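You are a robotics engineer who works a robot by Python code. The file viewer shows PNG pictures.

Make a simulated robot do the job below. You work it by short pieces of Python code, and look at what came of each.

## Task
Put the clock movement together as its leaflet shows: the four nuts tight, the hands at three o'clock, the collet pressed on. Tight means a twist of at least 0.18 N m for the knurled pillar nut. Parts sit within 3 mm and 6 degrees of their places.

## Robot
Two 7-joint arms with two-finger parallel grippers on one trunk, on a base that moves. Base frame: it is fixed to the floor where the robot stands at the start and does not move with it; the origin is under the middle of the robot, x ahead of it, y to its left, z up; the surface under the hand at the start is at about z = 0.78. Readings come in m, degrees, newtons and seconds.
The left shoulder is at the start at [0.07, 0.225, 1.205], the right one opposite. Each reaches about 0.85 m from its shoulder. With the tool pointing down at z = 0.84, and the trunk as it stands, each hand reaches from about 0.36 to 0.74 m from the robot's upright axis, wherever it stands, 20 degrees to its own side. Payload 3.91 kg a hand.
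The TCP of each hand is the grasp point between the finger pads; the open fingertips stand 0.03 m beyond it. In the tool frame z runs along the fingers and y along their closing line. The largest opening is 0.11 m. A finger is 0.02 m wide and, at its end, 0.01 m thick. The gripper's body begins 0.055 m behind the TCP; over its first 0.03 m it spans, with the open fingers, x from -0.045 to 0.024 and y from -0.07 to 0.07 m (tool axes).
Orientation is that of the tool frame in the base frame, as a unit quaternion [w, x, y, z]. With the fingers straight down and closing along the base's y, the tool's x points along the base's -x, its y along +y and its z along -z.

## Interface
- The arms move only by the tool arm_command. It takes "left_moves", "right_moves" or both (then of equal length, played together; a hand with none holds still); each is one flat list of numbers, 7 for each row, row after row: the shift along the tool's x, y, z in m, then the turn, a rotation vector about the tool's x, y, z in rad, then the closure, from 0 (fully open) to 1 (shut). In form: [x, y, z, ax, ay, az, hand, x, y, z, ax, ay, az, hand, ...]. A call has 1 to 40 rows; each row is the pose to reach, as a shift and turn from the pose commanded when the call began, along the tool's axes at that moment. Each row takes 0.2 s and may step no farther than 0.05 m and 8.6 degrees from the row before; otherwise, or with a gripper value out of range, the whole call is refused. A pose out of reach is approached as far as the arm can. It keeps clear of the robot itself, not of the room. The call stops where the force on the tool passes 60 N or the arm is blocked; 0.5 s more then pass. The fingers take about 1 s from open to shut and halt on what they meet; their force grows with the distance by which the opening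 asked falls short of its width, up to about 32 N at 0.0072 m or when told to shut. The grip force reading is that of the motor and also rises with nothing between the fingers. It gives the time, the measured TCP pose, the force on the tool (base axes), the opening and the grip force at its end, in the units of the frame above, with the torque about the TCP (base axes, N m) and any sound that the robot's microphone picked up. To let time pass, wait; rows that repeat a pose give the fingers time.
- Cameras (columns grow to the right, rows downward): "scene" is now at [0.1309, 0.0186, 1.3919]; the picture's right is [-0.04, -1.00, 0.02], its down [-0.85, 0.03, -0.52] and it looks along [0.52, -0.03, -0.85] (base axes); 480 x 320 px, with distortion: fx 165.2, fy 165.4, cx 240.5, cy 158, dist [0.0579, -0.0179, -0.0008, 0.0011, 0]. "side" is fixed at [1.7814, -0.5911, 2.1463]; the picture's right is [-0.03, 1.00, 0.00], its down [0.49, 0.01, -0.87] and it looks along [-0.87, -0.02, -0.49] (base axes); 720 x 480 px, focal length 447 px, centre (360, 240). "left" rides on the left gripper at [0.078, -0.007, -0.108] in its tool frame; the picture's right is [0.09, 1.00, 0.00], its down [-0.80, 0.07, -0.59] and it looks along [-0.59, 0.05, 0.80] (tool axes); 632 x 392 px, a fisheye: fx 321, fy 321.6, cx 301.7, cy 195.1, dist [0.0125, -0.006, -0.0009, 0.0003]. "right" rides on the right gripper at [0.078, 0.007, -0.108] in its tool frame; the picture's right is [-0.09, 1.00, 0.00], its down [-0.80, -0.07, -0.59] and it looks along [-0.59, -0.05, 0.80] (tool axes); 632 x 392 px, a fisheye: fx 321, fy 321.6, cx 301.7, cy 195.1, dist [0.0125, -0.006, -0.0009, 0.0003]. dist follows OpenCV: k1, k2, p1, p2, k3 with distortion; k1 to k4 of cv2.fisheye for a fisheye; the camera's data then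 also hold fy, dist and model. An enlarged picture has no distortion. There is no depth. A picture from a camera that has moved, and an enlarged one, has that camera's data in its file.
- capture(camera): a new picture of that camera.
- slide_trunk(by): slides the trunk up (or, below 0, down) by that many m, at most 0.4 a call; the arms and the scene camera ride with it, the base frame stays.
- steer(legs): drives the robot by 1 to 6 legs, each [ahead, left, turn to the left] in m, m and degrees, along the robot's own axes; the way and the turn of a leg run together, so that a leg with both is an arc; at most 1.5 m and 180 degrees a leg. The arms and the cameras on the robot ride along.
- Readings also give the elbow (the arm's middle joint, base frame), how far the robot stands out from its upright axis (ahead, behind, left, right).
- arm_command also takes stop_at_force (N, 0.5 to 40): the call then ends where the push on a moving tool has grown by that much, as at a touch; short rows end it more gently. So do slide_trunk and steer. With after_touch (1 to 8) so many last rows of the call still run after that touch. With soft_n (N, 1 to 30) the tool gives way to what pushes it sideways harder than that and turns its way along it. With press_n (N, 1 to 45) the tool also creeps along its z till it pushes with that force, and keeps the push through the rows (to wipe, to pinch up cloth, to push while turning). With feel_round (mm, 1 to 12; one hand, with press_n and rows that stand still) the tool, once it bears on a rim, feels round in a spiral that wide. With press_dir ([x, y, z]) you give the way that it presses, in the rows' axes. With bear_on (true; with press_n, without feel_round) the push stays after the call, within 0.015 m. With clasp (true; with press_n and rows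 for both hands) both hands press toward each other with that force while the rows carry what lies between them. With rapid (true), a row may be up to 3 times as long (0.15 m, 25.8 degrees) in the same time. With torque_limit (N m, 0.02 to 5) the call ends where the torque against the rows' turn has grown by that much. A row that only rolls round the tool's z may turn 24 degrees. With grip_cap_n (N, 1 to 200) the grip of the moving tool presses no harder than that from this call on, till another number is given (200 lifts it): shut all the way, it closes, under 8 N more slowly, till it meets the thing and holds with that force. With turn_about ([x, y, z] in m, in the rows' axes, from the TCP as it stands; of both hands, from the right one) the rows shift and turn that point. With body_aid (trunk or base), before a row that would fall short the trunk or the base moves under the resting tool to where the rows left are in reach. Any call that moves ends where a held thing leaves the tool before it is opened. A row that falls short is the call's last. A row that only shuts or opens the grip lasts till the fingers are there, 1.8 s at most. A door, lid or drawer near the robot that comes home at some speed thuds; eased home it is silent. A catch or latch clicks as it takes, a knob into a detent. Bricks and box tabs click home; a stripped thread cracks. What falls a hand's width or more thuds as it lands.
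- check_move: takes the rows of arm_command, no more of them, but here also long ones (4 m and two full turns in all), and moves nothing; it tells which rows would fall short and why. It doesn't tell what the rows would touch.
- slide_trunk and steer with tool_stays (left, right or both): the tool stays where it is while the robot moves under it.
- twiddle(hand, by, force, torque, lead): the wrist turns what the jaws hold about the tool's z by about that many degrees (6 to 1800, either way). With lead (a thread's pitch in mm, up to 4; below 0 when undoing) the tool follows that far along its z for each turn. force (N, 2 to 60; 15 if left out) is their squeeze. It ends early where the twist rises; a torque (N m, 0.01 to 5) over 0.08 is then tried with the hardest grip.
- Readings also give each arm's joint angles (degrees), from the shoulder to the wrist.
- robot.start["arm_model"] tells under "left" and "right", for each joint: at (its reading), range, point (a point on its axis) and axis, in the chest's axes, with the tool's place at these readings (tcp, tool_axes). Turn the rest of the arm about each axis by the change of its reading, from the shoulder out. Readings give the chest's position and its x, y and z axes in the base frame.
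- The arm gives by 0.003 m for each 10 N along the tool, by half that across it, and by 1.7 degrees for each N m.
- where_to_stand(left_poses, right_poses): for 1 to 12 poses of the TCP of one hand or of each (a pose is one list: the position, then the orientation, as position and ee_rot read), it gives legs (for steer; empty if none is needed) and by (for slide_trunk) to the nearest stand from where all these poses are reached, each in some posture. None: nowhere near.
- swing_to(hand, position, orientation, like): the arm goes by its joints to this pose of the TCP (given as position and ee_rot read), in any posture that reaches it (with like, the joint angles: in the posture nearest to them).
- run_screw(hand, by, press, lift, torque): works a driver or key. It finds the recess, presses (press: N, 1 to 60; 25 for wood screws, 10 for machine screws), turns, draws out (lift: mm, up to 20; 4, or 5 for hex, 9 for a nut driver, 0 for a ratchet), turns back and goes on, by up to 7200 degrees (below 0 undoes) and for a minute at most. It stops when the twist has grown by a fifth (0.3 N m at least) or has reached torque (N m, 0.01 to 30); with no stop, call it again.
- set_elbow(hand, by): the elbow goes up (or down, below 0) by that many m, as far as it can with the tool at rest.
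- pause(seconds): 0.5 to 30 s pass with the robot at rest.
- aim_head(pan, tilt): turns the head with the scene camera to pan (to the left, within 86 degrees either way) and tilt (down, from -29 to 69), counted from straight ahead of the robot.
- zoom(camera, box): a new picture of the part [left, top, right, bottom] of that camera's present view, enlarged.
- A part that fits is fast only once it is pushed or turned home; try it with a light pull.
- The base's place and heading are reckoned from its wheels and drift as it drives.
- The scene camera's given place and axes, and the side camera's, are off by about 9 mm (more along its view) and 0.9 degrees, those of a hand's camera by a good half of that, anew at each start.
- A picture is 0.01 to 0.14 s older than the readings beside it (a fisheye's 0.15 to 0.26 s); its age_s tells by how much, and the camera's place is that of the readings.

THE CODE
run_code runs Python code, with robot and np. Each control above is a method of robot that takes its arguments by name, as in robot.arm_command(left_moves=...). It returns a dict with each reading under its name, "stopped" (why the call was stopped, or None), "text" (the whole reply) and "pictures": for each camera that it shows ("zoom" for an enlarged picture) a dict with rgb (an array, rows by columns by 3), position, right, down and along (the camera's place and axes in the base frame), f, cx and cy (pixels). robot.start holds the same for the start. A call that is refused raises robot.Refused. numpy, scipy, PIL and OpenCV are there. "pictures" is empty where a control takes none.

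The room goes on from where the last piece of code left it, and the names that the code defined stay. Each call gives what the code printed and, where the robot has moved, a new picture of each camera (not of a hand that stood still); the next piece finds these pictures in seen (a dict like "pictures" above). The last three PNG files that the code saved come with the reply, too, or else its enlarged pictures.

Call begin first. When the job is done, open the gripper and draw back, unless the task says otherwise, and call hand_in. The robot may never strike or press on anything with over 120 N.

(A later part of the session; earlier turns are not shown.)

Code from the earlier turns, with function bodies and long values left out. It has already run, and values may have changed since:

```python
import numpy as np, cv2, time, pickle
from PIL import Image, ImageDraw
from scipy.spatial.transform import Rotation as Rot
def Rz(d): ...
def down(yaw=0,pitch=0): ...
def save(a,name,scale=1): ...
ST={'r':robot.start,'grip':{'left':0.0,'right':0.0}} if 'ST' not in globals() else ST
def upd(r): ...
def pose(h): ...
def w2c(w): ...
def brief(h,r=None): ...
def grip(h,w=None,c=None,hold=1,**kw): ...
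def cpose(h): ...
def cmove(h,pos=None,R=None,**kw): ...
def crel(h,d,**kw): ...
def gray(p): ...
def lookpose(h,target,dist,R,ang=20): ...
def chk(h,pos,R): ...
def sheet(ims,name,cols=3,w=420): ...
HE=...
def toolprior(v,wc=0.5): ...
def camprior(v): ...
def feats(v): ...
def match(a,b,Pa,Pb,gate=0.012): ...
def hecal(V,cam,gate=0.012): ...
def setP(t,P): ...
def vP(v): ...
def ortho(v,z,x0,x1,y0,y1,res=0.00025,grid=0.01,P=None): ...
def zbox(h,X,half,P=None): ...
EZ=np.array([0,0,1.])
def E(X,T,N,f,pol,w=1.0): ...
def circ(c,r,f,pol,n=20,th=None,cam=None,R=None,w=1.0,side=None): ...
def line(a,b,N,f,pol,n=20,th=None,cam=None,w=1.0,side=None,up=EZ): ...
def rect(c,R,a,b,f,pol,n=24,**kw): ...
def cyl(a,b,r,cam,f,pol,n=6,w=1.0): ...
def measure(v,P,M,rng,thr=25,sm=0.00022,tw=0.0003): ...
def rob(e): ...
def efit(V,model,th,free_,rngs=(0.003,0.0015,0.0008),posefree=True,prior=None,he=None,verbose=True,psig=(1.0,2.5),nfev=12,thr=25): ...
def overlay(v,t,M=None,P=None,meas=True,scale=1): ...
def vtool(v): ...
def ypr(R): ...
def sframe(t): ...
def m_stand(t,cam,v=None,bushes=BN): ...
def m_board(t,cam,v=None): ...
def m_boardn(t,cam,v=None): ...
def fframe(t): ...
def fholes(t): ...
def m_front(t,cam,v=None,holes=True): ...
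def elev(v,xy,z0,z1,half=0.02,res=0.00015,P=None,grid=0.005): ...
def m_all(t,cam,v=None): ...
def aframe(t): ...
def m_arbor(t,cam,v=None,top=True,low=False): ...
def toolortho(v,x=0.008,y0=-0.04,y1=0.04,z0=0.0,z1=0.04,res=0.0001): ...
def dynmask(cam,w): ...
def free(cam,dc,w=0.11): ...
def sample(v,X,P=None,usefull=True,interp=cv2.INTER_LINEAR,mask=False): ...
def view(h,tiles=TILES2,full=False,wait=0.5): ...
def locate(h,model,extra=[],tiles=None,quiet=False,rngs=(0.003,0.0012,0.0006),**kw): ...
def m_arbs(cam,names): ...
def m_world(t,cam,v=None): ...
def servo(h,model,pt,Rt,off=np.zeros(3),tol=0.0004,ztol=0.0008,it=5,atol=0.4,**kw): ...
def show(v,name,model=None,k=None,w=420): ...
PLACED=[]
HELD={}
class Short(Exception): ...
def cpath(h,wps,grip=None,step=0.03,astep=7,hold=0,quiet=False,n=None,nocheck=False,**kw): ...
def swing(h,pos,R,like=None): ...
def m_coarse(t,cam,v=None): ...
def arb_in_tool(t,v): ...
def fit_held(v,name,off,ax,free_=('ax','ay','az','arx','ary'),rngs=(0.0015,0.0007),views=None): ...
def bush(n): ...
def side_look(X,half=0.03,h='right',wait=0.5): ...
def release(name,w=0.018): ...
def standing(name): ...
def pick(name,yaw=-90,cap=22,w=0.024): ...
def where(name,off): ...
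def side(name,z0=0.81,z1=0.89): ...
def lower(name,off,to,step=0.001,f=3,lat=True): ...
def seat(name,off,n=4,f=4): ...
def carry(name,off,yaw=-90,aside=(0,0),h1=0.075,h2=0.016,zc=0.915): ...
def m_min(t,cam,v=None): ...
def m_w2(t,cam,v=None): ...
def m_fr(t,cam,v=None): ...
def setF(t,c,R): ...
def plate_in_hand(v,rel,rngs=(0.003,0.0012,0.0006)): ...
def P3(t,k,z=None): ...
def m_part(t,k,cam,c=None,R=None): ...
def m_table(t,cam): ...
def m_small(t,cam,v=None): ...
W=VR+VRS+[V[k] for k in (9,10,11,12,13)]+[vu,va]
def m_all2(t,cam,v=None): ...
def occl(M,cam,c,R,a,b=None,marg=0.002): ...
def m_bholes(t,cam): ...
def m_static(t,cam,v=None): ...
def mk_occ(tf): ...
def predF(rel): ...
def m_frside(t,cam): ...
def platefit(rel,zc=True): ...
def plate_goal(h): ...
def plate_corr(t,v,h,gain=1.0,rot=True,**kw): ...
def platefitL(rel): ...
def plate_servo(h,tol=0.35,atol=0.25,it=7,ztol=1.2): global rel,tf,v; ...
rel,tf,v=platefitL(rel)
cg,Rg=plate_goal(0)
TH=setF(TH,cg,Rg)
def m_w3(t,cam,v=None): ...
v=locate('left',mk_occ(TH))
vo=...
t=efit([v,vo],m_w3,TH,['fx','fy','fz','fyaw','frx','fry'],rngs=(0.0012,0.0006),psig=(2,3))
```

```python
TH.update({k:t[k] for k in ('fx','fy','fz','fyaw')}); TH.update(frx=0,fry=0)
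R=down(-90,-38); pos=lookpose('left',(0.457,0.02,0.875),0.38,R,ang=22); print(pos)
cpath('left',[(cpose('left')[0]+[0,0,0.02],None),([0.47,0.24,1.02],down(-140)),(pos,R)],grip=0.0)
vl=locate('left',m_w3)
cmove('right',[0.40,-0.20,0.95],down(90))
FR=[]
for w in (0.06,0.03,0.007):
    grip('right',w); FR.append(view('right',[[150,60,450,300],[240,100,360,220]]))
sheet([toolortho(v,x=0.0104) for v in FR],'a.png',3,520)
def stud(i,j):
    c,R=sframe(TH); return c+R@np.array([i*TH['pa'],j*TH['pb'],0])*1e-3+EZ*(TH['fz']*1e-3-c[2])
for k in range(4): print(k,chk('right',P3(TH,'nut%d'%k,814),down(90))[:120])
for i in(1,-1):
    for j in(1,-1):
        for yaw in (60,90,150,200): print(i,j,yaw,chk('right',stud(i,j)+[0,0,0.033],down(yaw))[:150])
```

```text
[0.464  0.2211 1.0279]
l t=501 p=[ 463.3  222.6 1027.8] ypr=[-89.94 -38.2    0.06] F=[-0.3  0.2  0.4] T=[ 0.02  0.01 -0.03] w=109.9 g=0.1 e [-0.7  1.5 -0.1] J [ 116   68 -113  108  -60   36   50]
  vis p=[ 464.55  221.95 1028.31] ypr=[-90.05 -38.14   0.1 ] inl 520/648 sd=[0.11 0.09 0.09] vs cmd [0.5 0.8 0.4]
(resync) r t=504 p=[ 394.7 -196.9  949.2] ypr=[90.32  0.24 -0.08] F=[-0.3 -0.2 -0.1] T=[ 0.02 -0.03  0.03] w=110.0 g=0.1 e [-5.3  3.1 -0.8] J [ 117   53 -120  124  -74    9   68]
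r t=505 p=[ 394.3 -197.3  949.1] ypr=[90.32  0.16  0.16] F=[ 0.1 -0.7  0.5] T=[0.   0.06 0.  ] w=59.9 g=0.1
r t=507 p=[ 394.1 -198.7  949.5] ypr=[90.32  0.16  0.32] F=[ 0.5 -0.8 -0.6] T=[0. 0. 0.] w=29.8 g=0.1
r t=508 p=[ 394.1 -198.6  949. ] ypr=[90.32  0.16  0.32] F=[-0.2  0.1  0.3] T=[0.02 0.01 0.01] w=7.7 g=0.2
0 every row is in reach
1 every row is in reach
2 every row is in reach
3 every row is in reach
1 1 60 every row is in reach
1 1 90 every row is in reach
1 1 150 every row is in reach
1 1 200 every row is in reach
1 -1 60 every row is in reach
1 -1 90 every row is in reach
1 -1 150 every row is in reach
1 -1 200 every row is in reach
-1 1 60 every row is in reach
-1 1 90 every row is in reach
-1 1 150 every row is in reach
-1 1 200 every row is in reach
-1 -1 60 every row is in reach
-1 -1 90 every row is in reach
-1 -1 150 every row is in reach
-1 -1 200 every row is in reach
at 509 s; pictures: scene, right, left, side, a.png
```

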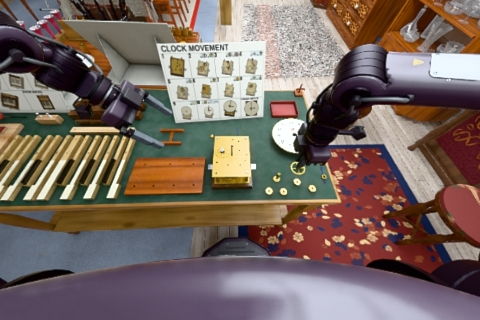

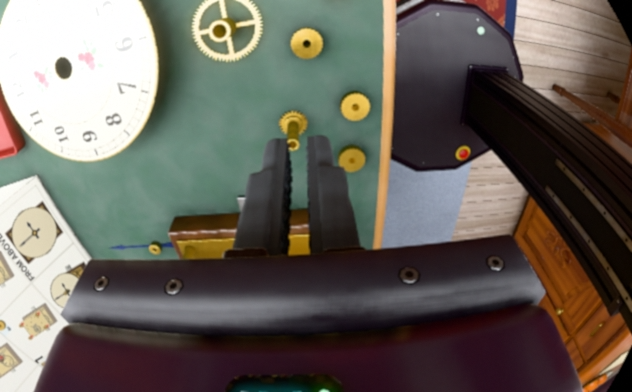

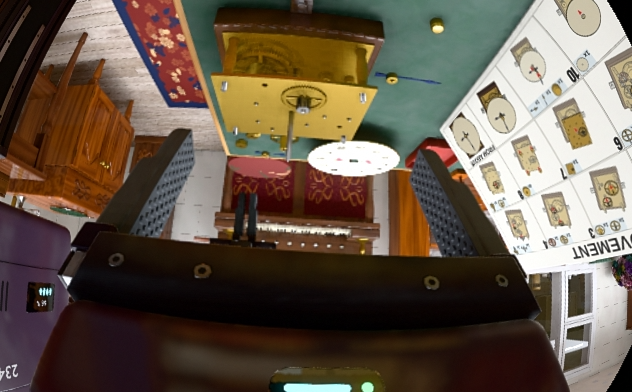

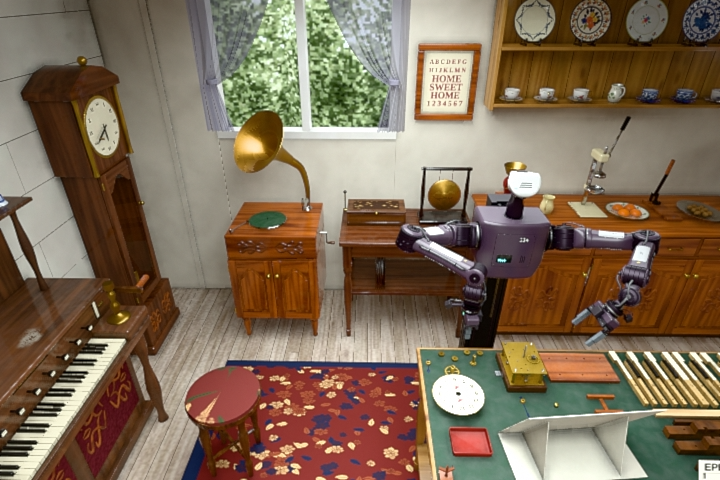

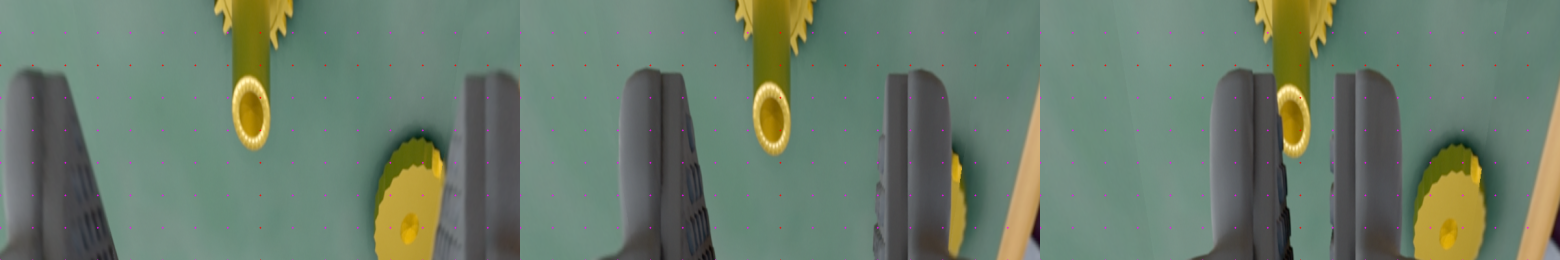

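```python
HE['right']=(HE['right'][0]+np.array([0,-0.00075,0]),HE['right'][1])
_m_part=m_part
def m_part(t,k,cam,c=None,R=None):
    if k!='dial': return _m_part(t,k,cam,c,R)
    R=np.eye(3) if R is None else R; c=P3(t,k) if c is None else c
    return np.vstack([circ(c,t['dialr1']*1e-3,1,-1,60,R=R),circ(c,t['dialr']*1e-3,2,1,60,R=R,cam=cam,side='far',w=0.7),circ(c,t['dialb']*1e-3,3,-1,20,R=R)])
TH.update(dialr1=93.3,dialr=95)
Wd=[dict(v) for v in W]+[dict(vl)]
TH=efit(Wd,lambda t,c,v:m_part(t,'dial',c),TH,['dialX','dialY','dialZ','dialr1','dialr','dialb'],rngs=(0.0015,0.0008),posefree=False)
_cpath=cpath
def sync(h):
    p,R=pose(h); cp,cR=cpose(h)
    if np.linalg.norm(p-cp)>0.0035: ST['C'][h]=(p+[0,0,0.0008],cR); print('(sync',np.round((p-cp)*1e3,1),')')
def part_in_hand(h,v,k,off,ax=(0,0,-1),free_z=True):
    c=v['p']+v['R']@off; t=dict(TH); t.update(qx=c[0]*1e3,qy=c[1]*1e3,qz=c[2]*1e3); w=dict(v)
    u=v['R']@np.array(ax,float); Rq=Rot.from_rotvec([-u[1],u[0],0]).as_matrix()
    t=efit([w],lambda t,cam,vv:m_part(t,k,cam,np.array([t['qx'],t['qy'],t['qz']])*1e-3,Rq),t,['qx','qy','qz'],rngs=(0.0015,0.0007),posefree=False,prior=dict(qx=1,qy=1,qz=0.3),verbose=False)
    c=np.array([t['qx'],t['qy'],t['qz']])*1e-3; o=v['R'].T@(c-v['p']); print('  in hand',np.round(o*1e3,2),w['nin'],w['nall'])
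    return o,overlay(w,v['tiles'][-1],m_part(t,k,vP(v)[0],c,Rq))
CLOSE=[[235,75,365,205]]
def pickpart(h,k,tipz,w,yaw,cap=25,zt=0.985,up=0.03,lift=0.02,tol=0.0005,model=None):
    model=model or m_w3; sync(h)
    c=P3(TH,k,TH['nutZ'] if k.startswith('nut') else None); g=np.array([c[0],c[1],tipz+0.030]); Rt=down(yaw); p0=cpose(h)[0]
    cpath(h,[([p0[0],p0[1],max(p0[2],zt)],None),([g[0],g[1],zt-0.04 if abs(g[1])>0.1 else zt],Rt)],grip=w2c(w),quiet=True)
    cmove(h,g+[0,0,up],Rt,step=0.02)
    v=servo(h,model,g+[0,0,up],Rt,tol=0.0015,ztol=0.003,it=2,atol=0.6)
    if v is None: raise Exception('fit')
    r=crel(h,np.array([0,0,-up+0.001])+v['e']*0.5,step=0.004,stop_at_force=5,quiet=True)
    if r.get('stopped'): raise Exception('touch')
    v=servo(h,model,g,Rt,tol=tol,ztol=0.0008,it=6,atol=0.35)
    if v is None: raise Exception('fit')
    off=v['R'].T@(c-v['p']); off[1]=0; ax=v['R'].T@EZ
    grip(h,c=1.0,grip_cap_n=cap,hold=3); HELD[h]=k
    r=crel(h,[0,0,lift],step=0.004,stop_at_force=8)
    v=locate(h,model,extra=CLOSE,quiet=True); print('  pre',np.round(off*1e3,2))
    off,im=part_in_hand(h,v,k,off,ax); return off,ax,im
off,ax,im=pickpart('right','nut0',0.7835,0.040,90)
save(im,'a.png',0.7)
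```

```text
dialX=592.87(0.03) dialY=-253.48(0.03) dialZ=819.39(0.03) dialr1=93.60(0.03) dialr=95.10(0.07) dialb=10.44(0.04) | inl ['36/42', '33/44', '0/0', '0/0', '0/0', '8/20', '47/66', '59/77', '11/11', '35/78', '96/96', '61/62', '0/0', '0/0', '24/24', '0/0', '18/18', '1/2', '63/64', '46/62'] med 0.138
r t=512 p=[ 346.1 -120.3  843.6] ypr=[90.32 -0.41  0.4 ] F=[ 0.8 -1.  -0.5] T=[-0.04  0.01  0.04] w=39.5 g=0.0 e [-3.1 -2.2  0.1] J [ 102   36 -125  124  -60   -6   83]
  servo e=[ 3.75  0.27 -0.46] a=[-0.17 -0.23 -0.26] inl 97/98
  servo e=[-0.32 -0.27  0.52] a=[-0.18 -0.22 -0.27] inl 96/98
  servo e=[-1.26  0.25  0.72] a=[-0.16 -0.21 -0.24] inl 97/97
  servo e=[ 0.56 -0.83 -0.43] a=[0.26 0.1  0.19] inl 96/96
  servo e=[ 0.07  0.45 -0.41] a=[-0.08  0.06 -0.22] inl 97/97
r t=521 p=[ 349.9 -120.2  814.5] ypr=[90.24 -0.    0.16] F=[-0.3 -0.8 -0.2] T=[0.   0.02 0.03] w=0.0 g=24.5
r t=522 p=[ 350.  -120.4  833.2] ypr=[90.24 -0.    0.16] F=[ 0.6  0.7 -0.5] T=[0.01 0.   0.  ] w=0.0 g=25.0 e [-2.  -2.  -1.5] J [ 101   34 -126  122  -59   -8   82]
  pre [-0.43  0.   19.83]
  in hand [-0.43 -0.   19.83] 0 0
at 523 s; pictures: scene, right, side, a.png
```

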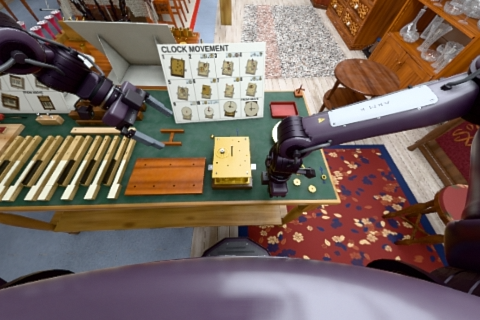

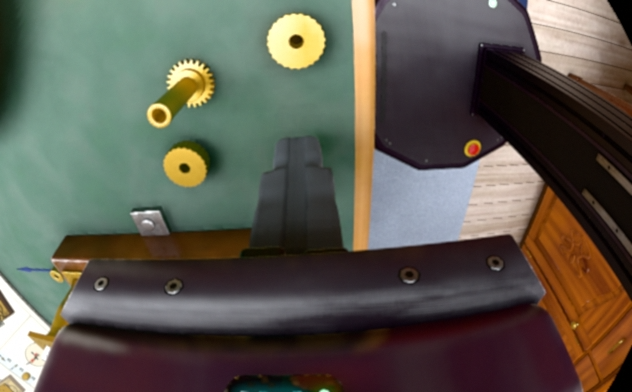

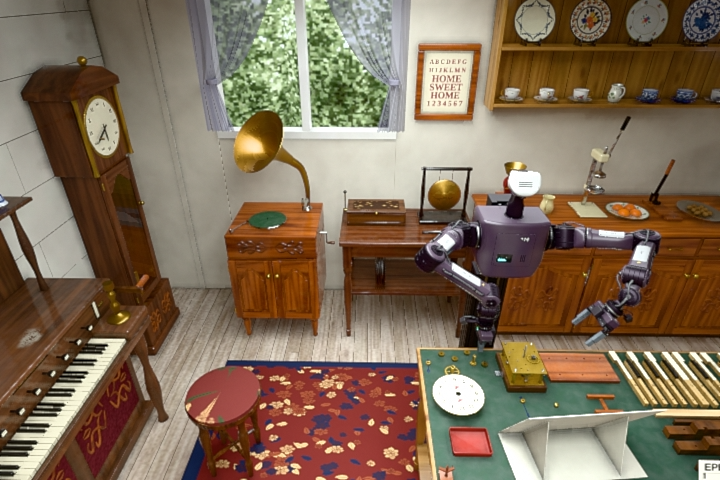

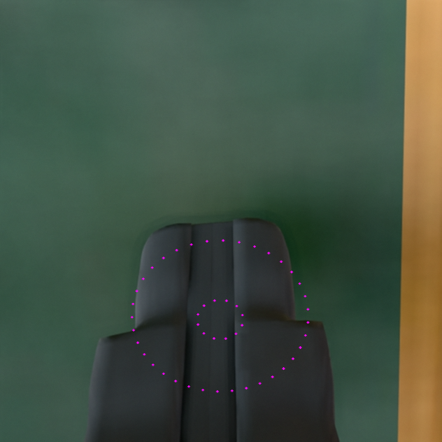

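```python
import glob,os
fs=sorted(glob.glob('*_zoom.png'),key=os.path.getmtime)[-19:]; print(fs)
sheet([np.array(Image.open(f).convert('RGB')) for f in fs[1:17:3]],'a.png',6,260)
v=ST['vright']; save(ortho(v,0.794,0.33,0.45,-0.20,-0.07,0.00025),'b.png')
print(ST['r']['text'][:900])
```

```text
[]
Traceback (most recent call last):
  File "code58", line 4, in <module>
    sheet([np.array(Image.open(f).convert('RGB')) for f in fs[1:17:3]],'a.png',6,260)
    ~~~~~^^^^^^^^^^^^^^^^^^^^^^^^^^^^^^^^^^^^^^^^^^^^^^^^^^^^^^^^^^^^^^^^^^^^^^^^^^^^
ValueError: max() iterable argument is empty
at 523 s; pictures: none, as the robot has not moved
```

```python
print(os.getcwd(), sorted(os.listdir('.'))[-30:])
v=ST['vright']; save(ortho(v,0.794,0.33,0.45,-0.20,-0.07,0.00025),'b.png')
print(ST['r']['text'][:1200])
```

```text
/workdir/runs/start0 ['.link', '.mark', '.new', '.shown', 'a.png', 'b.png', 'c.png', 'lib1.py', 'lib10.py', 'lib11.py', 'lib2.py', 'lib3.py', 'lib4.py', 'lib5.py', 'lib6.py', 'lib7.py', 'lib8.py', 'lib9.py', 'now.json', 'pics', 'printed.txt', 'state.pkl']
time_s: 522.6
left_position: [0.464, 0.2214, 1.0265]
left_ee_rot: [0.233, 0.667, 0.669, -0.231]
left_wrist_force: [0.2, 0.0, -0.4]
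left_mean force: [-0.05, -0.1, 0.2]
left_torque: [-0.01, 0.0, -0.01]
left_width: 0.1099
left_grasp_force: 0.0
left_joint angles: [115.6, 68.1, -112.8, 108.6, -59.7, 36.1, 50.2]
left_elbow: [0.1908, 0.497, 1.2529]
right_position: [0.3499, -0.1205, 0.8329]
right_ee_rot: [0.001, 0.709, -0.706, -0.001]
right_wrist_force: [-0.1, -0.7, -0.1]
right_mean force: [0.1, 0.02, 0.16]
right_torque: [-0.02, 0.01, 0.01]
right_width: 0.0
right_grasp_force: 25.1
right_joint angles: [100.7, 34.5, -126.2, 122.0, -58.8, -7.5, 82.2]
right_elbow: [0.3205, -0.3831, 1.2434]
trunk travel left (down, up): [-0.697, 0.243]
robot x, y, heading: [-0.0002, 0.0025, -0.1]
stands out: [0.535, 0.265, 0.589, 0.439]
chest position: [0.0048, 0.0194, 1.2057]
chest axes: [[1.0, -0.0001, -0.0038], [0.0, 0.9999, -0.0157], [0.0038, 0.0157, 0.9999]]
head pan, tilt: [-2.2, 58.3]
at 523 s; pictures: b.png
```

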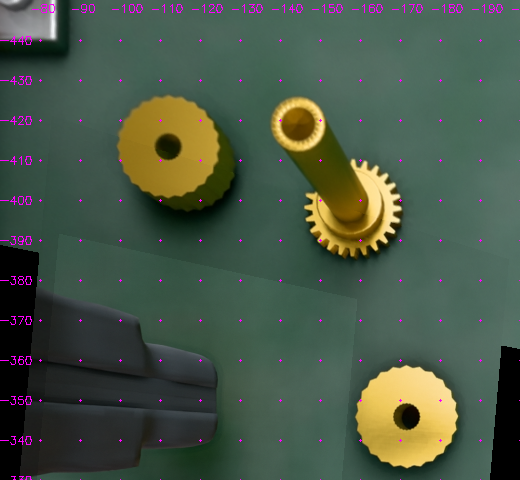

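```python
fs=sorted(glob.glob('pics/*_zoom.png'),key=lambda f:int(os.path.basename(f).split('_')[0]))[-19:]; print(fs[0],fs[-1])
sheet([np.array(Image.open(f).convert('RGB')) for f in fs[1:17:3]],'a.png',6,260)
```

```text
pics/1538_zoom.png pics/1569_zoom.png
at 523 s; pictures: a.png
```

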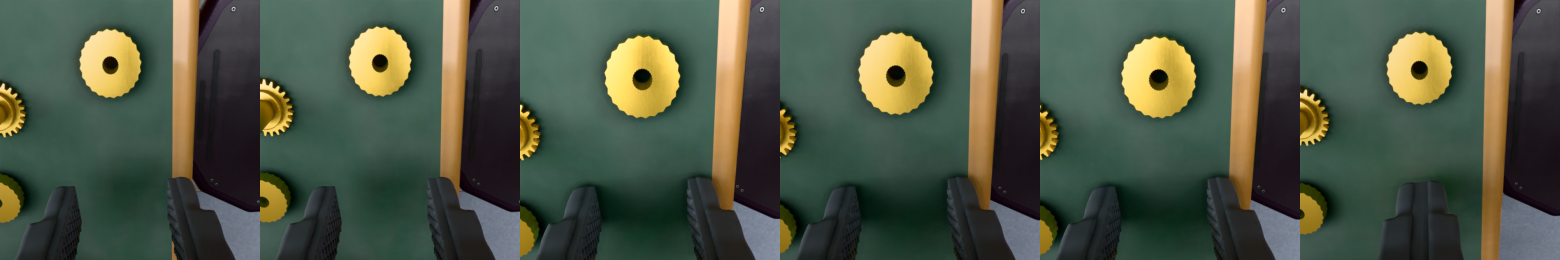

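```python
HELD['right']=None
def refit(k,views,rngs=(0.003,0.0012),fr='XY'):
    global TH
    Wv=[dict(v) for v in views]; old=[TH[k+a] for a in fr]
    t=efit(Wv,lambda t,c,v:m_part(t,k,c),TH,[k+a for a in fr],rngs=rngs,posefree=False,verbose=False); n=sum(w['nin'] for w in Wv)
    print('  refit',k,np.round([t[k+a] for a in fr],2),'shift',np.round(np.array([t[k+a] for a in fr])-old,2),'inl',n,sum(w['nall'] for w in Wv))
    if n>=12: TH.update({k+a:t[k+a] for a in fr})
    return n
TH.update(nut0X=413.5,nut0Y=-112); refit('nut0',[ST['vright']])
def pickpart(h,k,tipz,w,yaw,cap=25,zt=0.985,up=0.03,lift=0.02,tol=0.0005,model=None,zo=None,wmin=0.004):
    model=model or m_w3; sync(h)
    def goal():
        c=P3(TH,k,TH['nutZ'] if k.startswith('nut') else None); return c,np.array([c[0],c[1],tipz+0.030])
    c,g=goal(); Rt=down(yaw); p0=cpose(h)[0]
    cpath(h,[([p0[0],p0[1],max(p0[2],zt)],None),([g[0],g[1],zo or zt],Rt)],grip=w2c(w),quiet=True)
    cmove(h,g+[0,0,up],Rt,step=0.015)
    v=servo(h,model,g+[0,0,up],Rt,tol=0.0015,ztol=0.003,it=2,atol=0.6)
    if v is None: raise Exception('fit')
    if refit(k,[v])<12: raise Exception('part not found')
    c,g=goal()
    r=crel(h,np.array([0,0,-up+0.001])+v['e']*0.5,step=0.004,stop_at_force=5,quiet=True)
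    if r.get('stopped'): raise Exception('touch')
    v=servo(h,model,g,Rt,tol=tol,ztol=0.0008,it=6,atol=0.35)
    if v is None: raise Exception('fit')
    if refit(k,[v],rngs=(0.0012,))<8: raise Exception('part not found')
    c,g=goal(); off=v['R'].T@(c-v['p']); off[1]=0; ax=v['R'].T@EZ
    r=grip(h,c=1.0,grip_cap_n=cap,hold=3)
    if r[h+'_width']<wmin: raise Exception('empty')
    HELD[h]=k
    r=crel(h,[0,0,lift],step=0.004,stop_at_force=8)
    v=locate(h,model,extra=CLOSE,quiet=True); print('  pre',np.round(off*1e3,2))
    off,im=part_in_hand(h,v,k,off,ax); return off,ax,im
off,ax,im=pickpart('right','nut0',0.7835,0.040,90,zt=0.89)
save(im,'a.png',0.7)
```

```text
refit nut0 [ 413.39 -112.04] shift [-0.11 -0.04] inl 48 48
r t=525 p=[ 411.2 -114.1  841.7] ypr=[90.24 -0.08  0.24] F=[ 0.3 -1.5 -0.2] T=[-0.01 -0.03  0.  ] w=40.0 g=0.0 e [-2.2 -2.1 -1.8] J [ 102   32 -124  111  -60    0   76]
  servo e=[3.28 0.56 0.47] a=[-0.07 -0.14 -0.22] inl 147/155
  servo e=[-0.5  -0.69  0.37] a=[-0.08 -0.17 -0.19] inl 146/155
  refit nut0 [ 413.25 -112.09] shift [-0.14 -0.05] inl 48 48
  servo e=[-1.05  0.77  0.4 ] a=[-0.07 -0.17 -0.15] inl 144/149
  servo e=[ 0.47 -0.24  0.04] a=[-0.07 -0.16 -0.14] inl 141/146
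  servo e=[ 0.53 -0.26  0.04] a=[-0.06 -0.16 -0.15] inl 141/145
  servo e=[-0.7  -0.44 -0.67] a=[-0.07 -0.16 -0.15] inl 140/147
  servo e=[0.26 0.33 0.29] a=[-0.07 -0.16 -0.15] inl 141/148
  refit nut0 [ 413.25 -112.12] shift [ 0.   -0.03] inl 44 48
r t=535 p=[ 413.5 -113.6  812.9] ypr=[90.16  0.08  0.24] F=[ 0.4 -0.4  0.3] T=[0.   0.01 0.01] w=24.1 g=22.7
r t=536 p=[ 415.4 -113.3  833.2] ypr=[90.16  0.08  0.24] F=[0.2 0.3 0.2] T=[ 0.   -0.02  0.01] w=24.1 g=23.5 e [-0.2 -1.5 -1.9] J [ 101   30 -125  109  -59    0   76]
  pre [-0.28  0.   19.13]
  in hand [-0.17 -0.1  19.12] 24 28
at 537 s; pictures: scene, right, side, a.png
```

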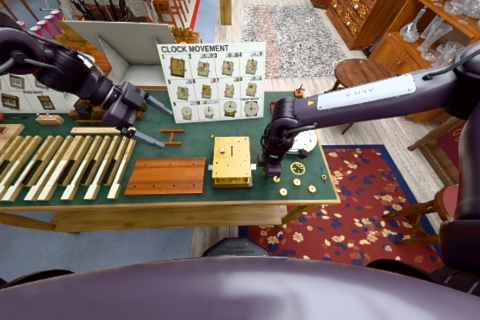

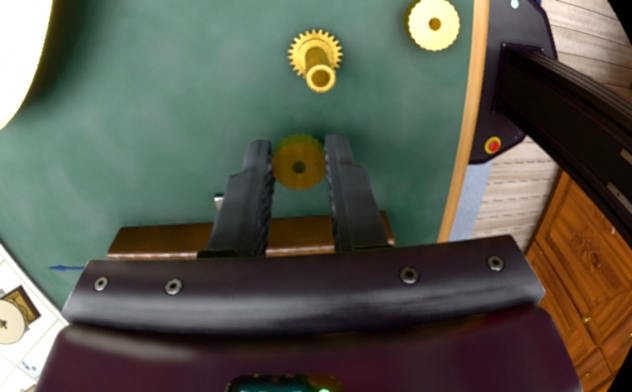

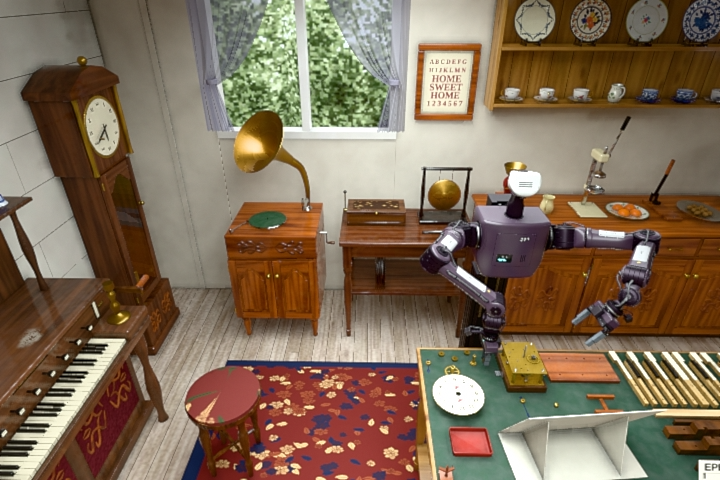

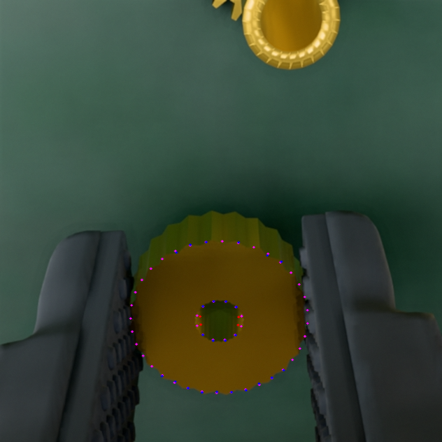

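```python
def m_w4(t,cam,v=None):
    c,R=fframe(t); o=[occl(m_static(t,cam),cam,c,R,0.085,0.065),rect(c,R,0.085,0.065,1,1,30),m_min(t,cam)]
    hs=fholes(t)
    for x,y,r in hs[5:]: o.append(circ(c+R@np.array([x,y,0])*1e-3,r*1e-3,0,-1,10,R=R))
    return np.vstack(o)
NH=0.0128
def nut_to(i,j,off,yaw=90):
    s=stud(i,j); s[2]=(TH['sz']+TH['pth'])*1e-3; ob=off+[0,0,NH]; Rt=down(yaw); p0=cpose('right')[0]
    top=s-Rt@ob; top[2]=0.985
    cpath('right',[([p0[0],p0[1],0.95],None),([p0[0]*0.7+top[0]*0.3,-0.10,0.985],None),(top,Rt)],quiet=True)
    cmove('right',s+[0,0,0.010]-Rt@ob,step=0.012)
    v=servo('right',m_w4,s+[0,0,0.003],Rt,off=ob,tol=0.0004,ztol=0.001,it=7,atol=0.3) if False else None
    crel('right',[0,0,-0.005],step=0.002,quiet=True)
    v=servo('right',m_w4,s+[0,0,0.003],Rt,off=ob,tol=0.0004,ztol=0.001,it=7,atol=0.3)
    if v is None: raise Exception('fit')
    r=crel('right',[0,0,-0.009],step=0.0005,stop_at_force=3)
    v=locate('right',m_w4,extra=CLOSE,quiet=True); print('  nut bottom vs stud top',np.round((v['p']+v['R']@ob-s)*1e3,2),ST['r']['right_mean force'],ST['r']['right_torque'])
    return v
def left_look(X,half=0.025):
    vl=locate('left',m_w4,extra=[zbox('left',X,half*1.3,vP(ST['vleft']))],quiet=True,wait=0); return elev(vl,X[:2],0.865,0.905,half,0.0001)
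v=nut_to(-1,-1,off)
sheet([v['tiles'][-1],left_look(stud(-1,-1)+[0,0,0.01])],'a.png',2,500)
```

```text
r t=541 p=[383.  -34.5 924.3] ypr=[90.16  0.08  0.24] F=[ 0.6  0.3 -0.5] T=[0.01 0.02 0.02] w=24.1 g=23.8 e [-1.8 -1.1 -2.6] J [ 110   22 -114  116  -66   10   93]
  servo e=[ 2.52  0.02 -1.55] a=[ 0.11 -0.23 -0.13] inl 160/171
  servo e=[0.03 0.34 0.21] a=[ 0.12 -0.21 -0.13] inl 158/169
(resync) r t=547 p=[385.6 -34.5 911.5] ypr=[90.16  0.08  0.24] F=[ 0.9 -0.5 -0.3] T=[0.03 0.06 0.03] w=23.7 g=22.4 STOP:stopped in row 16 (right hand): the force on the tool changed by as much as was asked; the commanded pose now lies on the row's line, as far along as the tool got e [-1.6 -1.   0.2] J [ 108   21 -115  115  -65    8   92]
  nut bottom vs stud top [ 0.02  0.14 -5.37] [1.36, -0.61, 0.16] [-0.05, 0.04, 0.01]
at 547 s; pictures: scene, right, side, a.png
```

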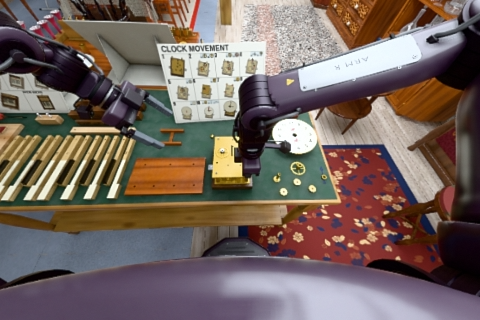

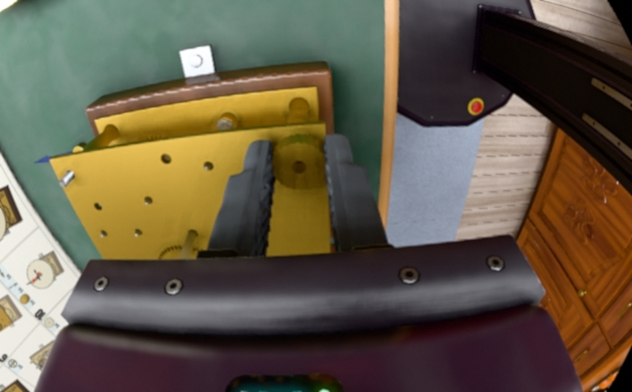

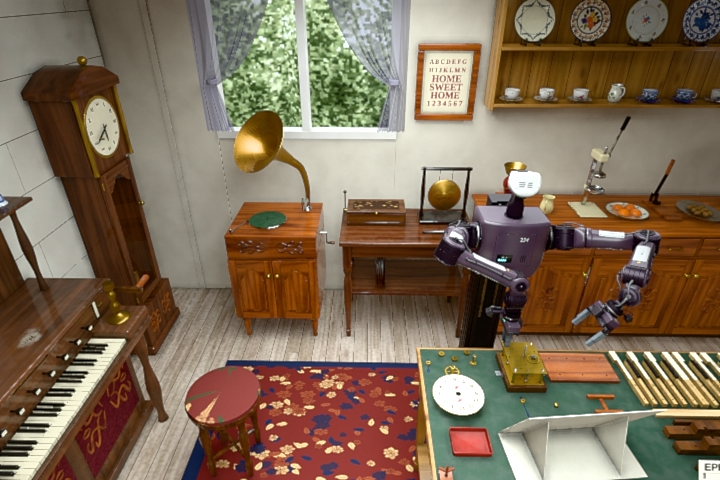

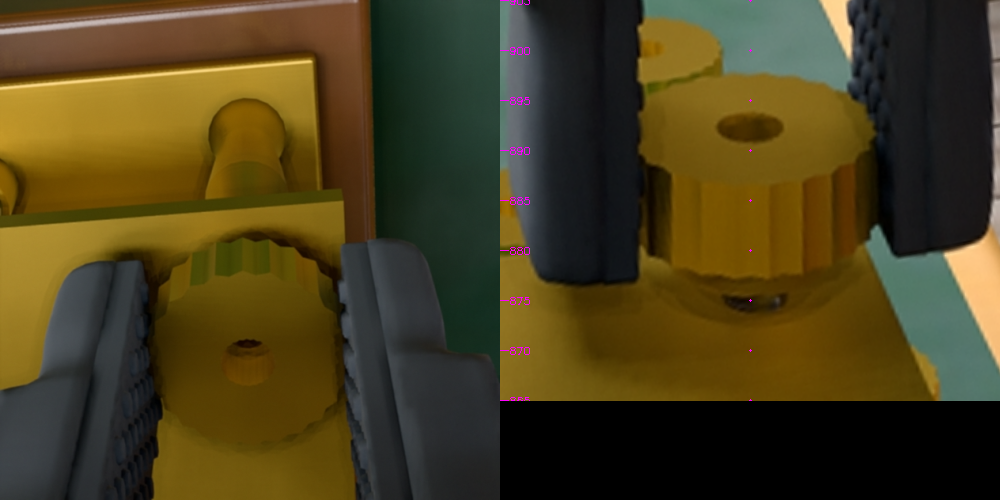

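```python
s=stud(-1,-1)
def nut_top(s,v,z0):
    t=dict(TH); t.update(qx=s[0]*1e3,qy=s[1]*1e3,qz=z0); Wv=[dict(x) for x in v]
    t=efit(Wv,lambda t,cam,vv:m_part(t,'nut',cam,np.array([t['qx'],t['qy'],t['qz']])*1e-3),t,['qx','qy','qz'],rngs=(0.002,0.0008),posefree=False,prior=dict(qx=0.3,qy=0.3,qz=3),verbose=False,thr=12)
    print('  nut top',np.round([t['qx']-s[0]*1e3,t['qy']-s[1]*1e3,t['qz']],2),[(w['nin'],w['nall']) for w in Wv]); return t['qz']
z0=nut_top(s,[v,ST['vleft']],892.4)
r=cmove('right',None,down(15),astep=6,press_n=3,torque_limit=0.12); print(r['text'][:300])
v=locate('right',m_w4,extra=CLOSE); im=left_look(s+[0,0,0.01]); z1=nut_top(s,[v,ST['vleft']],z0-0.3); print(ST['r']['right_mean force'],ST['r']['right_torque'])
sheet([v['tiles'][-1],im],'a.png',2,400)
```

```text
nut top [  0.08   0.05 892.28] [(11, 12), (33, 36)]
(resync) r t=550 p=[384.4 -33.2 911.3] ypr=[15.29  0.11  0.02] F=[-3.1  0.7  3. ] T=[-0.01 -0.01  0.01] w=23.5 g=21.2 e [-1.2  1.3 -1.2] J [  99   24 -106  114  -75    3  164]
time_s: 550.3
left_position: [0.4637, 0.2211, 1.0278]
left_ee_rot: [0.233, 0.668, 0.668, -0.231]
left_wrist_force: [-0.3, 0.2, -0.1]
left_torque: [0.02, -0.02, 0.0]
left_width: 0.1099
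left_grasp_force: 0.0
left_joint angles: [115.8, 68.1, -112.7, 108.8, -59.9, 36.2, 50.4]
left_elbow: [0.1901, 0.4953
  vis p=[384.44 -33.22 910.75] ypr=[15.2   0.17  0.  ] inl 414/456 sd=[0.12 0.09 0.08] vs cmd [ 0.  -0.  -1.6]
  nut top [ -0.07  -0.01 891.92] [(21, 21), (11, 12)]
[-2.47, 0.21, 3.29] [0.07, 0.01, 0.04]
at 551 s; pictures: scene, right, side, a.png
```

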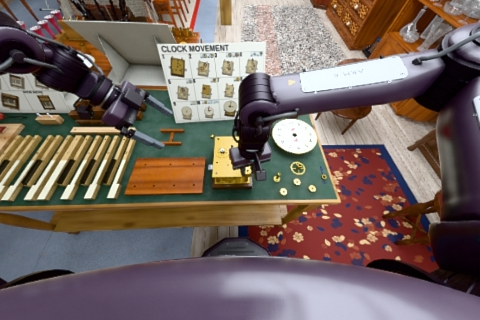

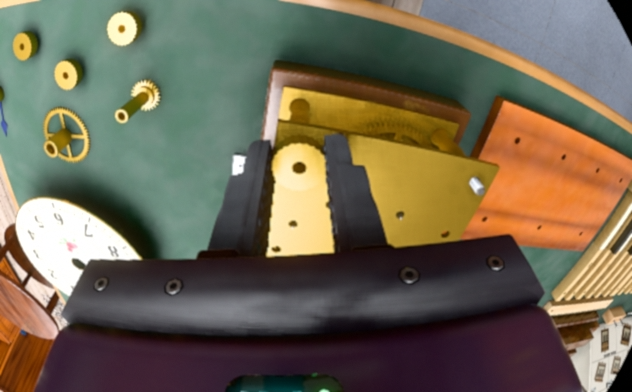

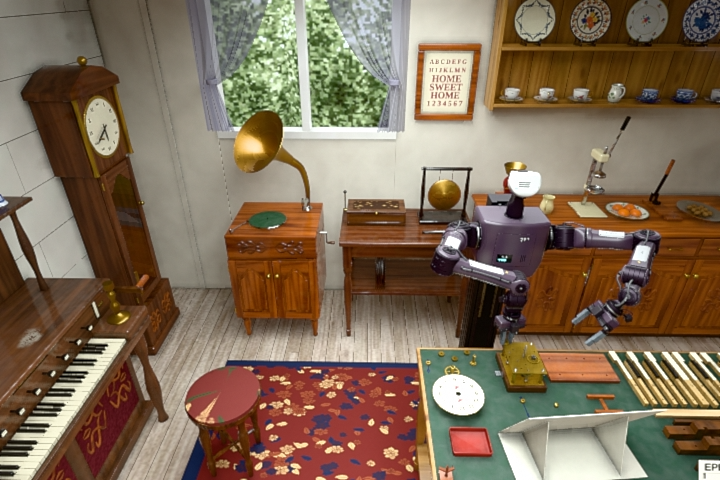

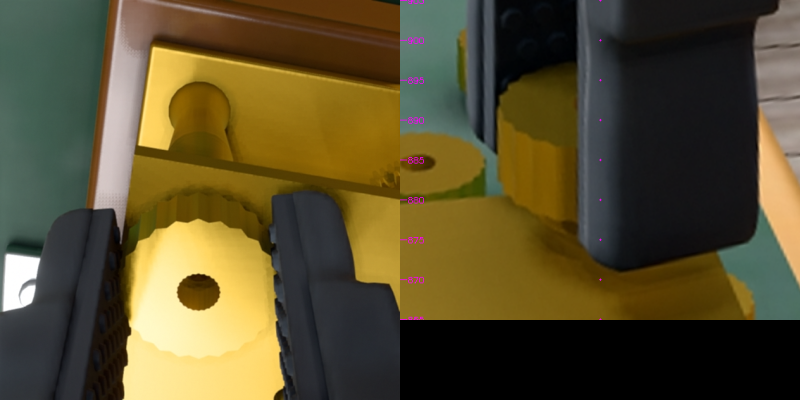

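```python
def tw(by,lead,torque=0.25,force=15):
    r=upd(robot.twiddle(hand='right',by=by,force=force,torque=torque,lead=lead))
    print({k:r[k] for k in r if k not in robot.start and k!='pictures'}, r['stopped']); print([l for l in r['text'].split('\n') if not any(l.startswith(x) for x in ('left','right','chest','trunk','robot x','stands','head','time'))])
    p,R=pose('right'); ST['C']['right']=(p,R); ST['grip']['right']=w2c(r['right_width']); print(brief('right'),r['right_joint angles']); return r
r=tw(360,1.5)
v=locate('right',m_w4,extra=CLOSE); im=left_look(s+[0,0,0.01]); z2=nut_top(s,[v,ST['vleft']],z1-1.5)
sheet([v['tiles'][-1],im],'a.png',2,400)
```

```text
{'left_mean force': [0.1, 0.01, 0.04], 'right_mean force': [0.4, 0.11, -0.66], 'fingers rolled': 360.0, 'strokes': 4} None
['fingers rolled: 360.0', 'strokes: 4']
r t=585 p=[384.7 -33.2 911. ] ypr=[-165.29   -0.68   -0.09] F=[-0.4  0.6  0.3] T=[ 0.01 -0.05  0.01] w=37.7 g=0.1 [96.4, 24.2, -103.6, 112.8, -76.8, 1.7, -16.7]
  vis p=[383.8  -33.64 910.67] ypr=[-165.31   -0.63   -0.1 ] inl 443/450 sd=[0.1  0.07 0.07] vs cmd [-0.9 -0.4 -0.3]
  nut top [  0.11   0.14 891.09] [(44, 44), (16, 18)]
at 585 s; pictures: scene, right, side, a.png
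```

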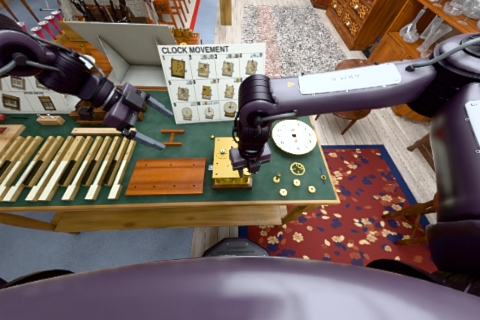

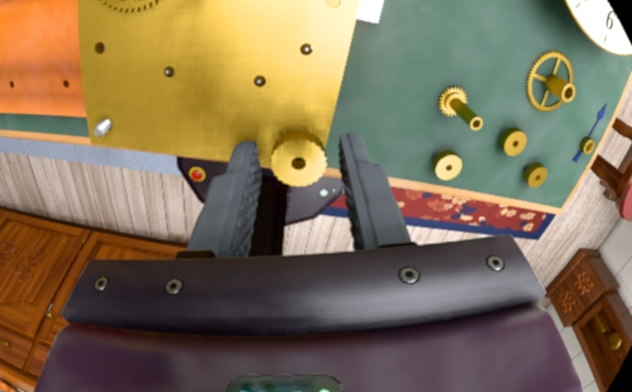

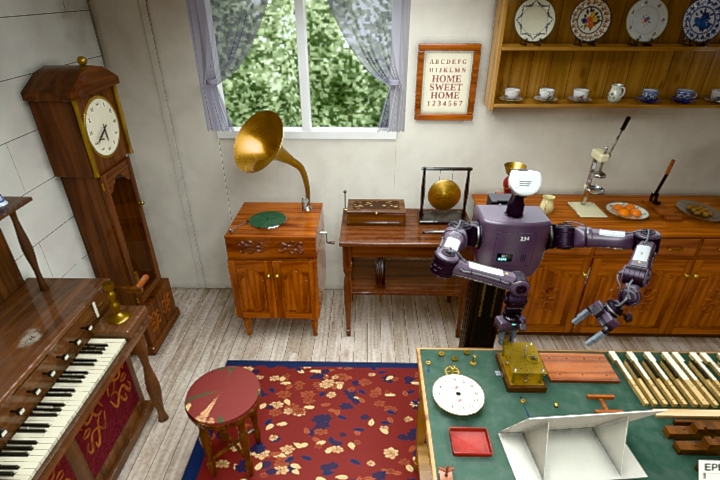

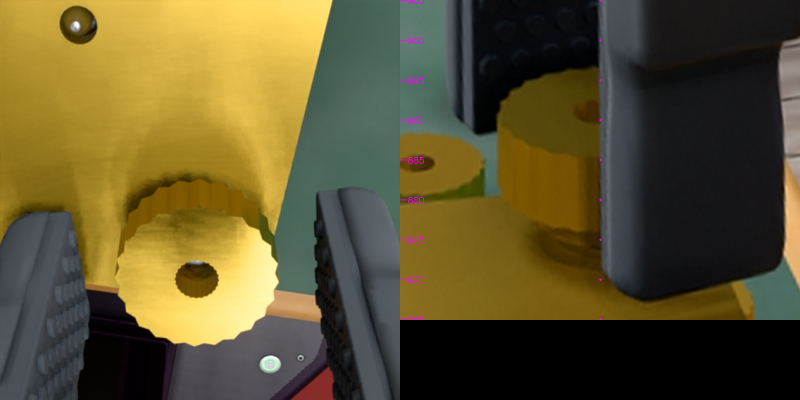

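```python
yaw=ypr(v['R'])[0]
v=servo('right',m_w4,np.array([s[0],s[1],z2*1e-3+0.0195]),down(yaw),tol=0.0005,it=4,atol=0.35)
r=tw(1400,1.0)
v=locate('right',m_w4,extra=CLOSE); im=left_look(s+[0,0,0.01]); z3=nut_top(s,[v,ST['vleft']],888.3)
sheet([v['tiles'][-1],im],'a.png',2,400)
```

```text
servo e=[ 1.1   0.36 -0.07] a=[ 0.06 -0.64 -0.  ] inl 441/446
  servo e=[-0.5  -0.52  0.63] a=[0.18 0.12 0.05] inl 444/453
  servo e=[-0.09 -0.39 -0.16] a=[0.17 0.11 0.04] inl 461/467
{'left_mean force': [-0.07, 0.15, 0.04], 'right_mean force': [0.86, -0.77, -0.36], 'fingers rolled': 1035.0, 'strokes': 8} the twist at the wrist rose to the torque asked for
['fingers rolled: 1035.0', 'strokes: 8', 'stopped: the twist at the wrist rose to the torque asked for']
r t=656 p=[383.8 -32.5 909.1] ypr=[84.57  0.15 -0.17] F=[-0.5 -0.4  0.2] T=[ 0.01 -0.03  0.  ] w=37.7 g=0.0 STOP:the twist at the wrist rose to the torque asked for [89.9, 25.0, -96.3, 112.4, -83.3, -2.9, 92.7]
  vis p=[383.85 -31.73 909.85] ypr=[84.53  0.29 -0.21] inl 140/157 sd=[0.2  0.17 0.14] vs cmd [0.1 0.8 0.7]
  nut top [  0.15   0.01 888.24] [(20, 31), (37, 39)]
at 657 s; pictures: scene, right, side, a.png
```

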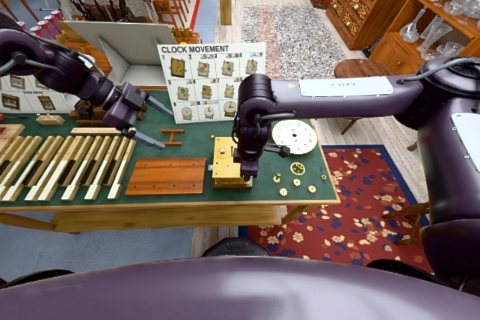

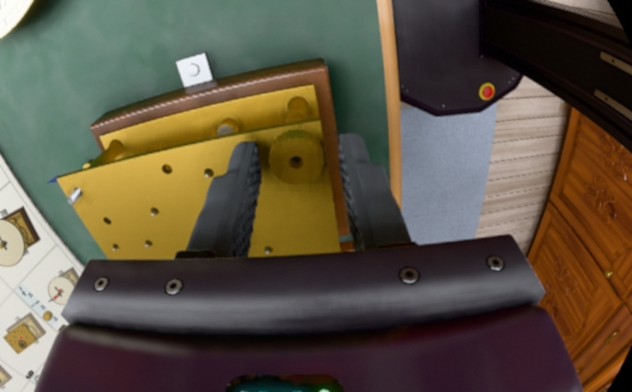

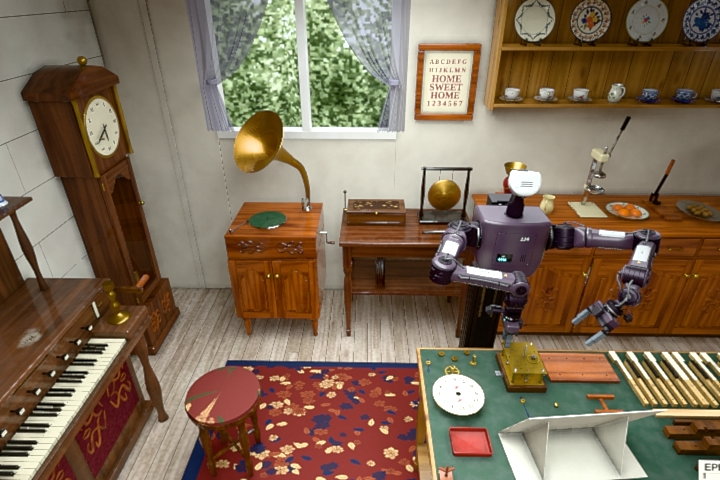

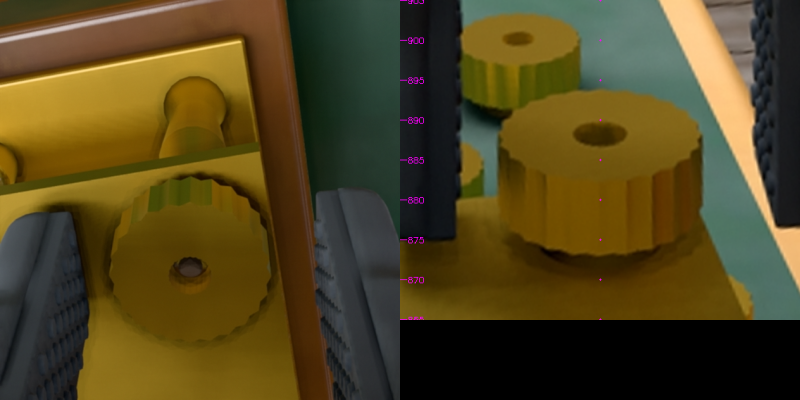

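```python
def meanT(h='right',n=4):
    Ts=[]
    for i in range(n): r=upd(robot.pause(seconds=0.5)); Ts.append(r[h+'_torque'])
    return np.mean(Ts,0),np.array(r[h+'_mean force'])
def confirm(target=0.24,stepd=2.0,n=14):
    T0,F0=meanT(); grip('right',c=1.0,grip_cap_n=200,hold=3); tot=0; log=[]
    for i in range(n):
        cmove('right',None,Rz(-stepd)@cpose('right')[1],quiet=True,nocheck=True); tot+=stepd
        T,F=meanT(n=3); log.append((tot,round(T[2]-T0[2],3)))
        if T[2]-T0[2]>=target: break
    print('  twist',log,'F',F)
    grip('right',0.037,hold=2); return log[-1][1]
confirm()
```

```text
r t=660 p=[385.2 -33.6 908.6] ypr=[84.48  0.22 -0.42] F=[ 4.4  0.3 -0.9] T=[ 0.03 -0.04  0.  ] w=23.2 g=32.0
  twist [(2.0, np.float64(0.13)), (4.0, np.float64(0.123)), (6.0, np.float64(0.12)), (8.0, np.float64(0.137)), (10.0, np.float64(0.127)), (12.0, np.float64(0.15)), (14.0, np.float64(0.163)), (16.0, np.float64(0.173)), (18.0, np.float64(0.143)), (20.0, np.float64(0.143)), (22.0, np.float64(0.173)), (24.0, np.float64(0.143)), (26.0, np.float64(0.187)), (28.0, np.float64(0.157))] F [ 3.44 -2.05  0.4 ]
r t=690 p=[384.3 -31.6 909.4] ypr=[56.97  0.11 -0.2 ] F=[ 0.9 -0.3 -0.2] T=[0.01 0.   0.01] w=37.2 g=0.0
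at 691 s; pictures: scene, right, side
```

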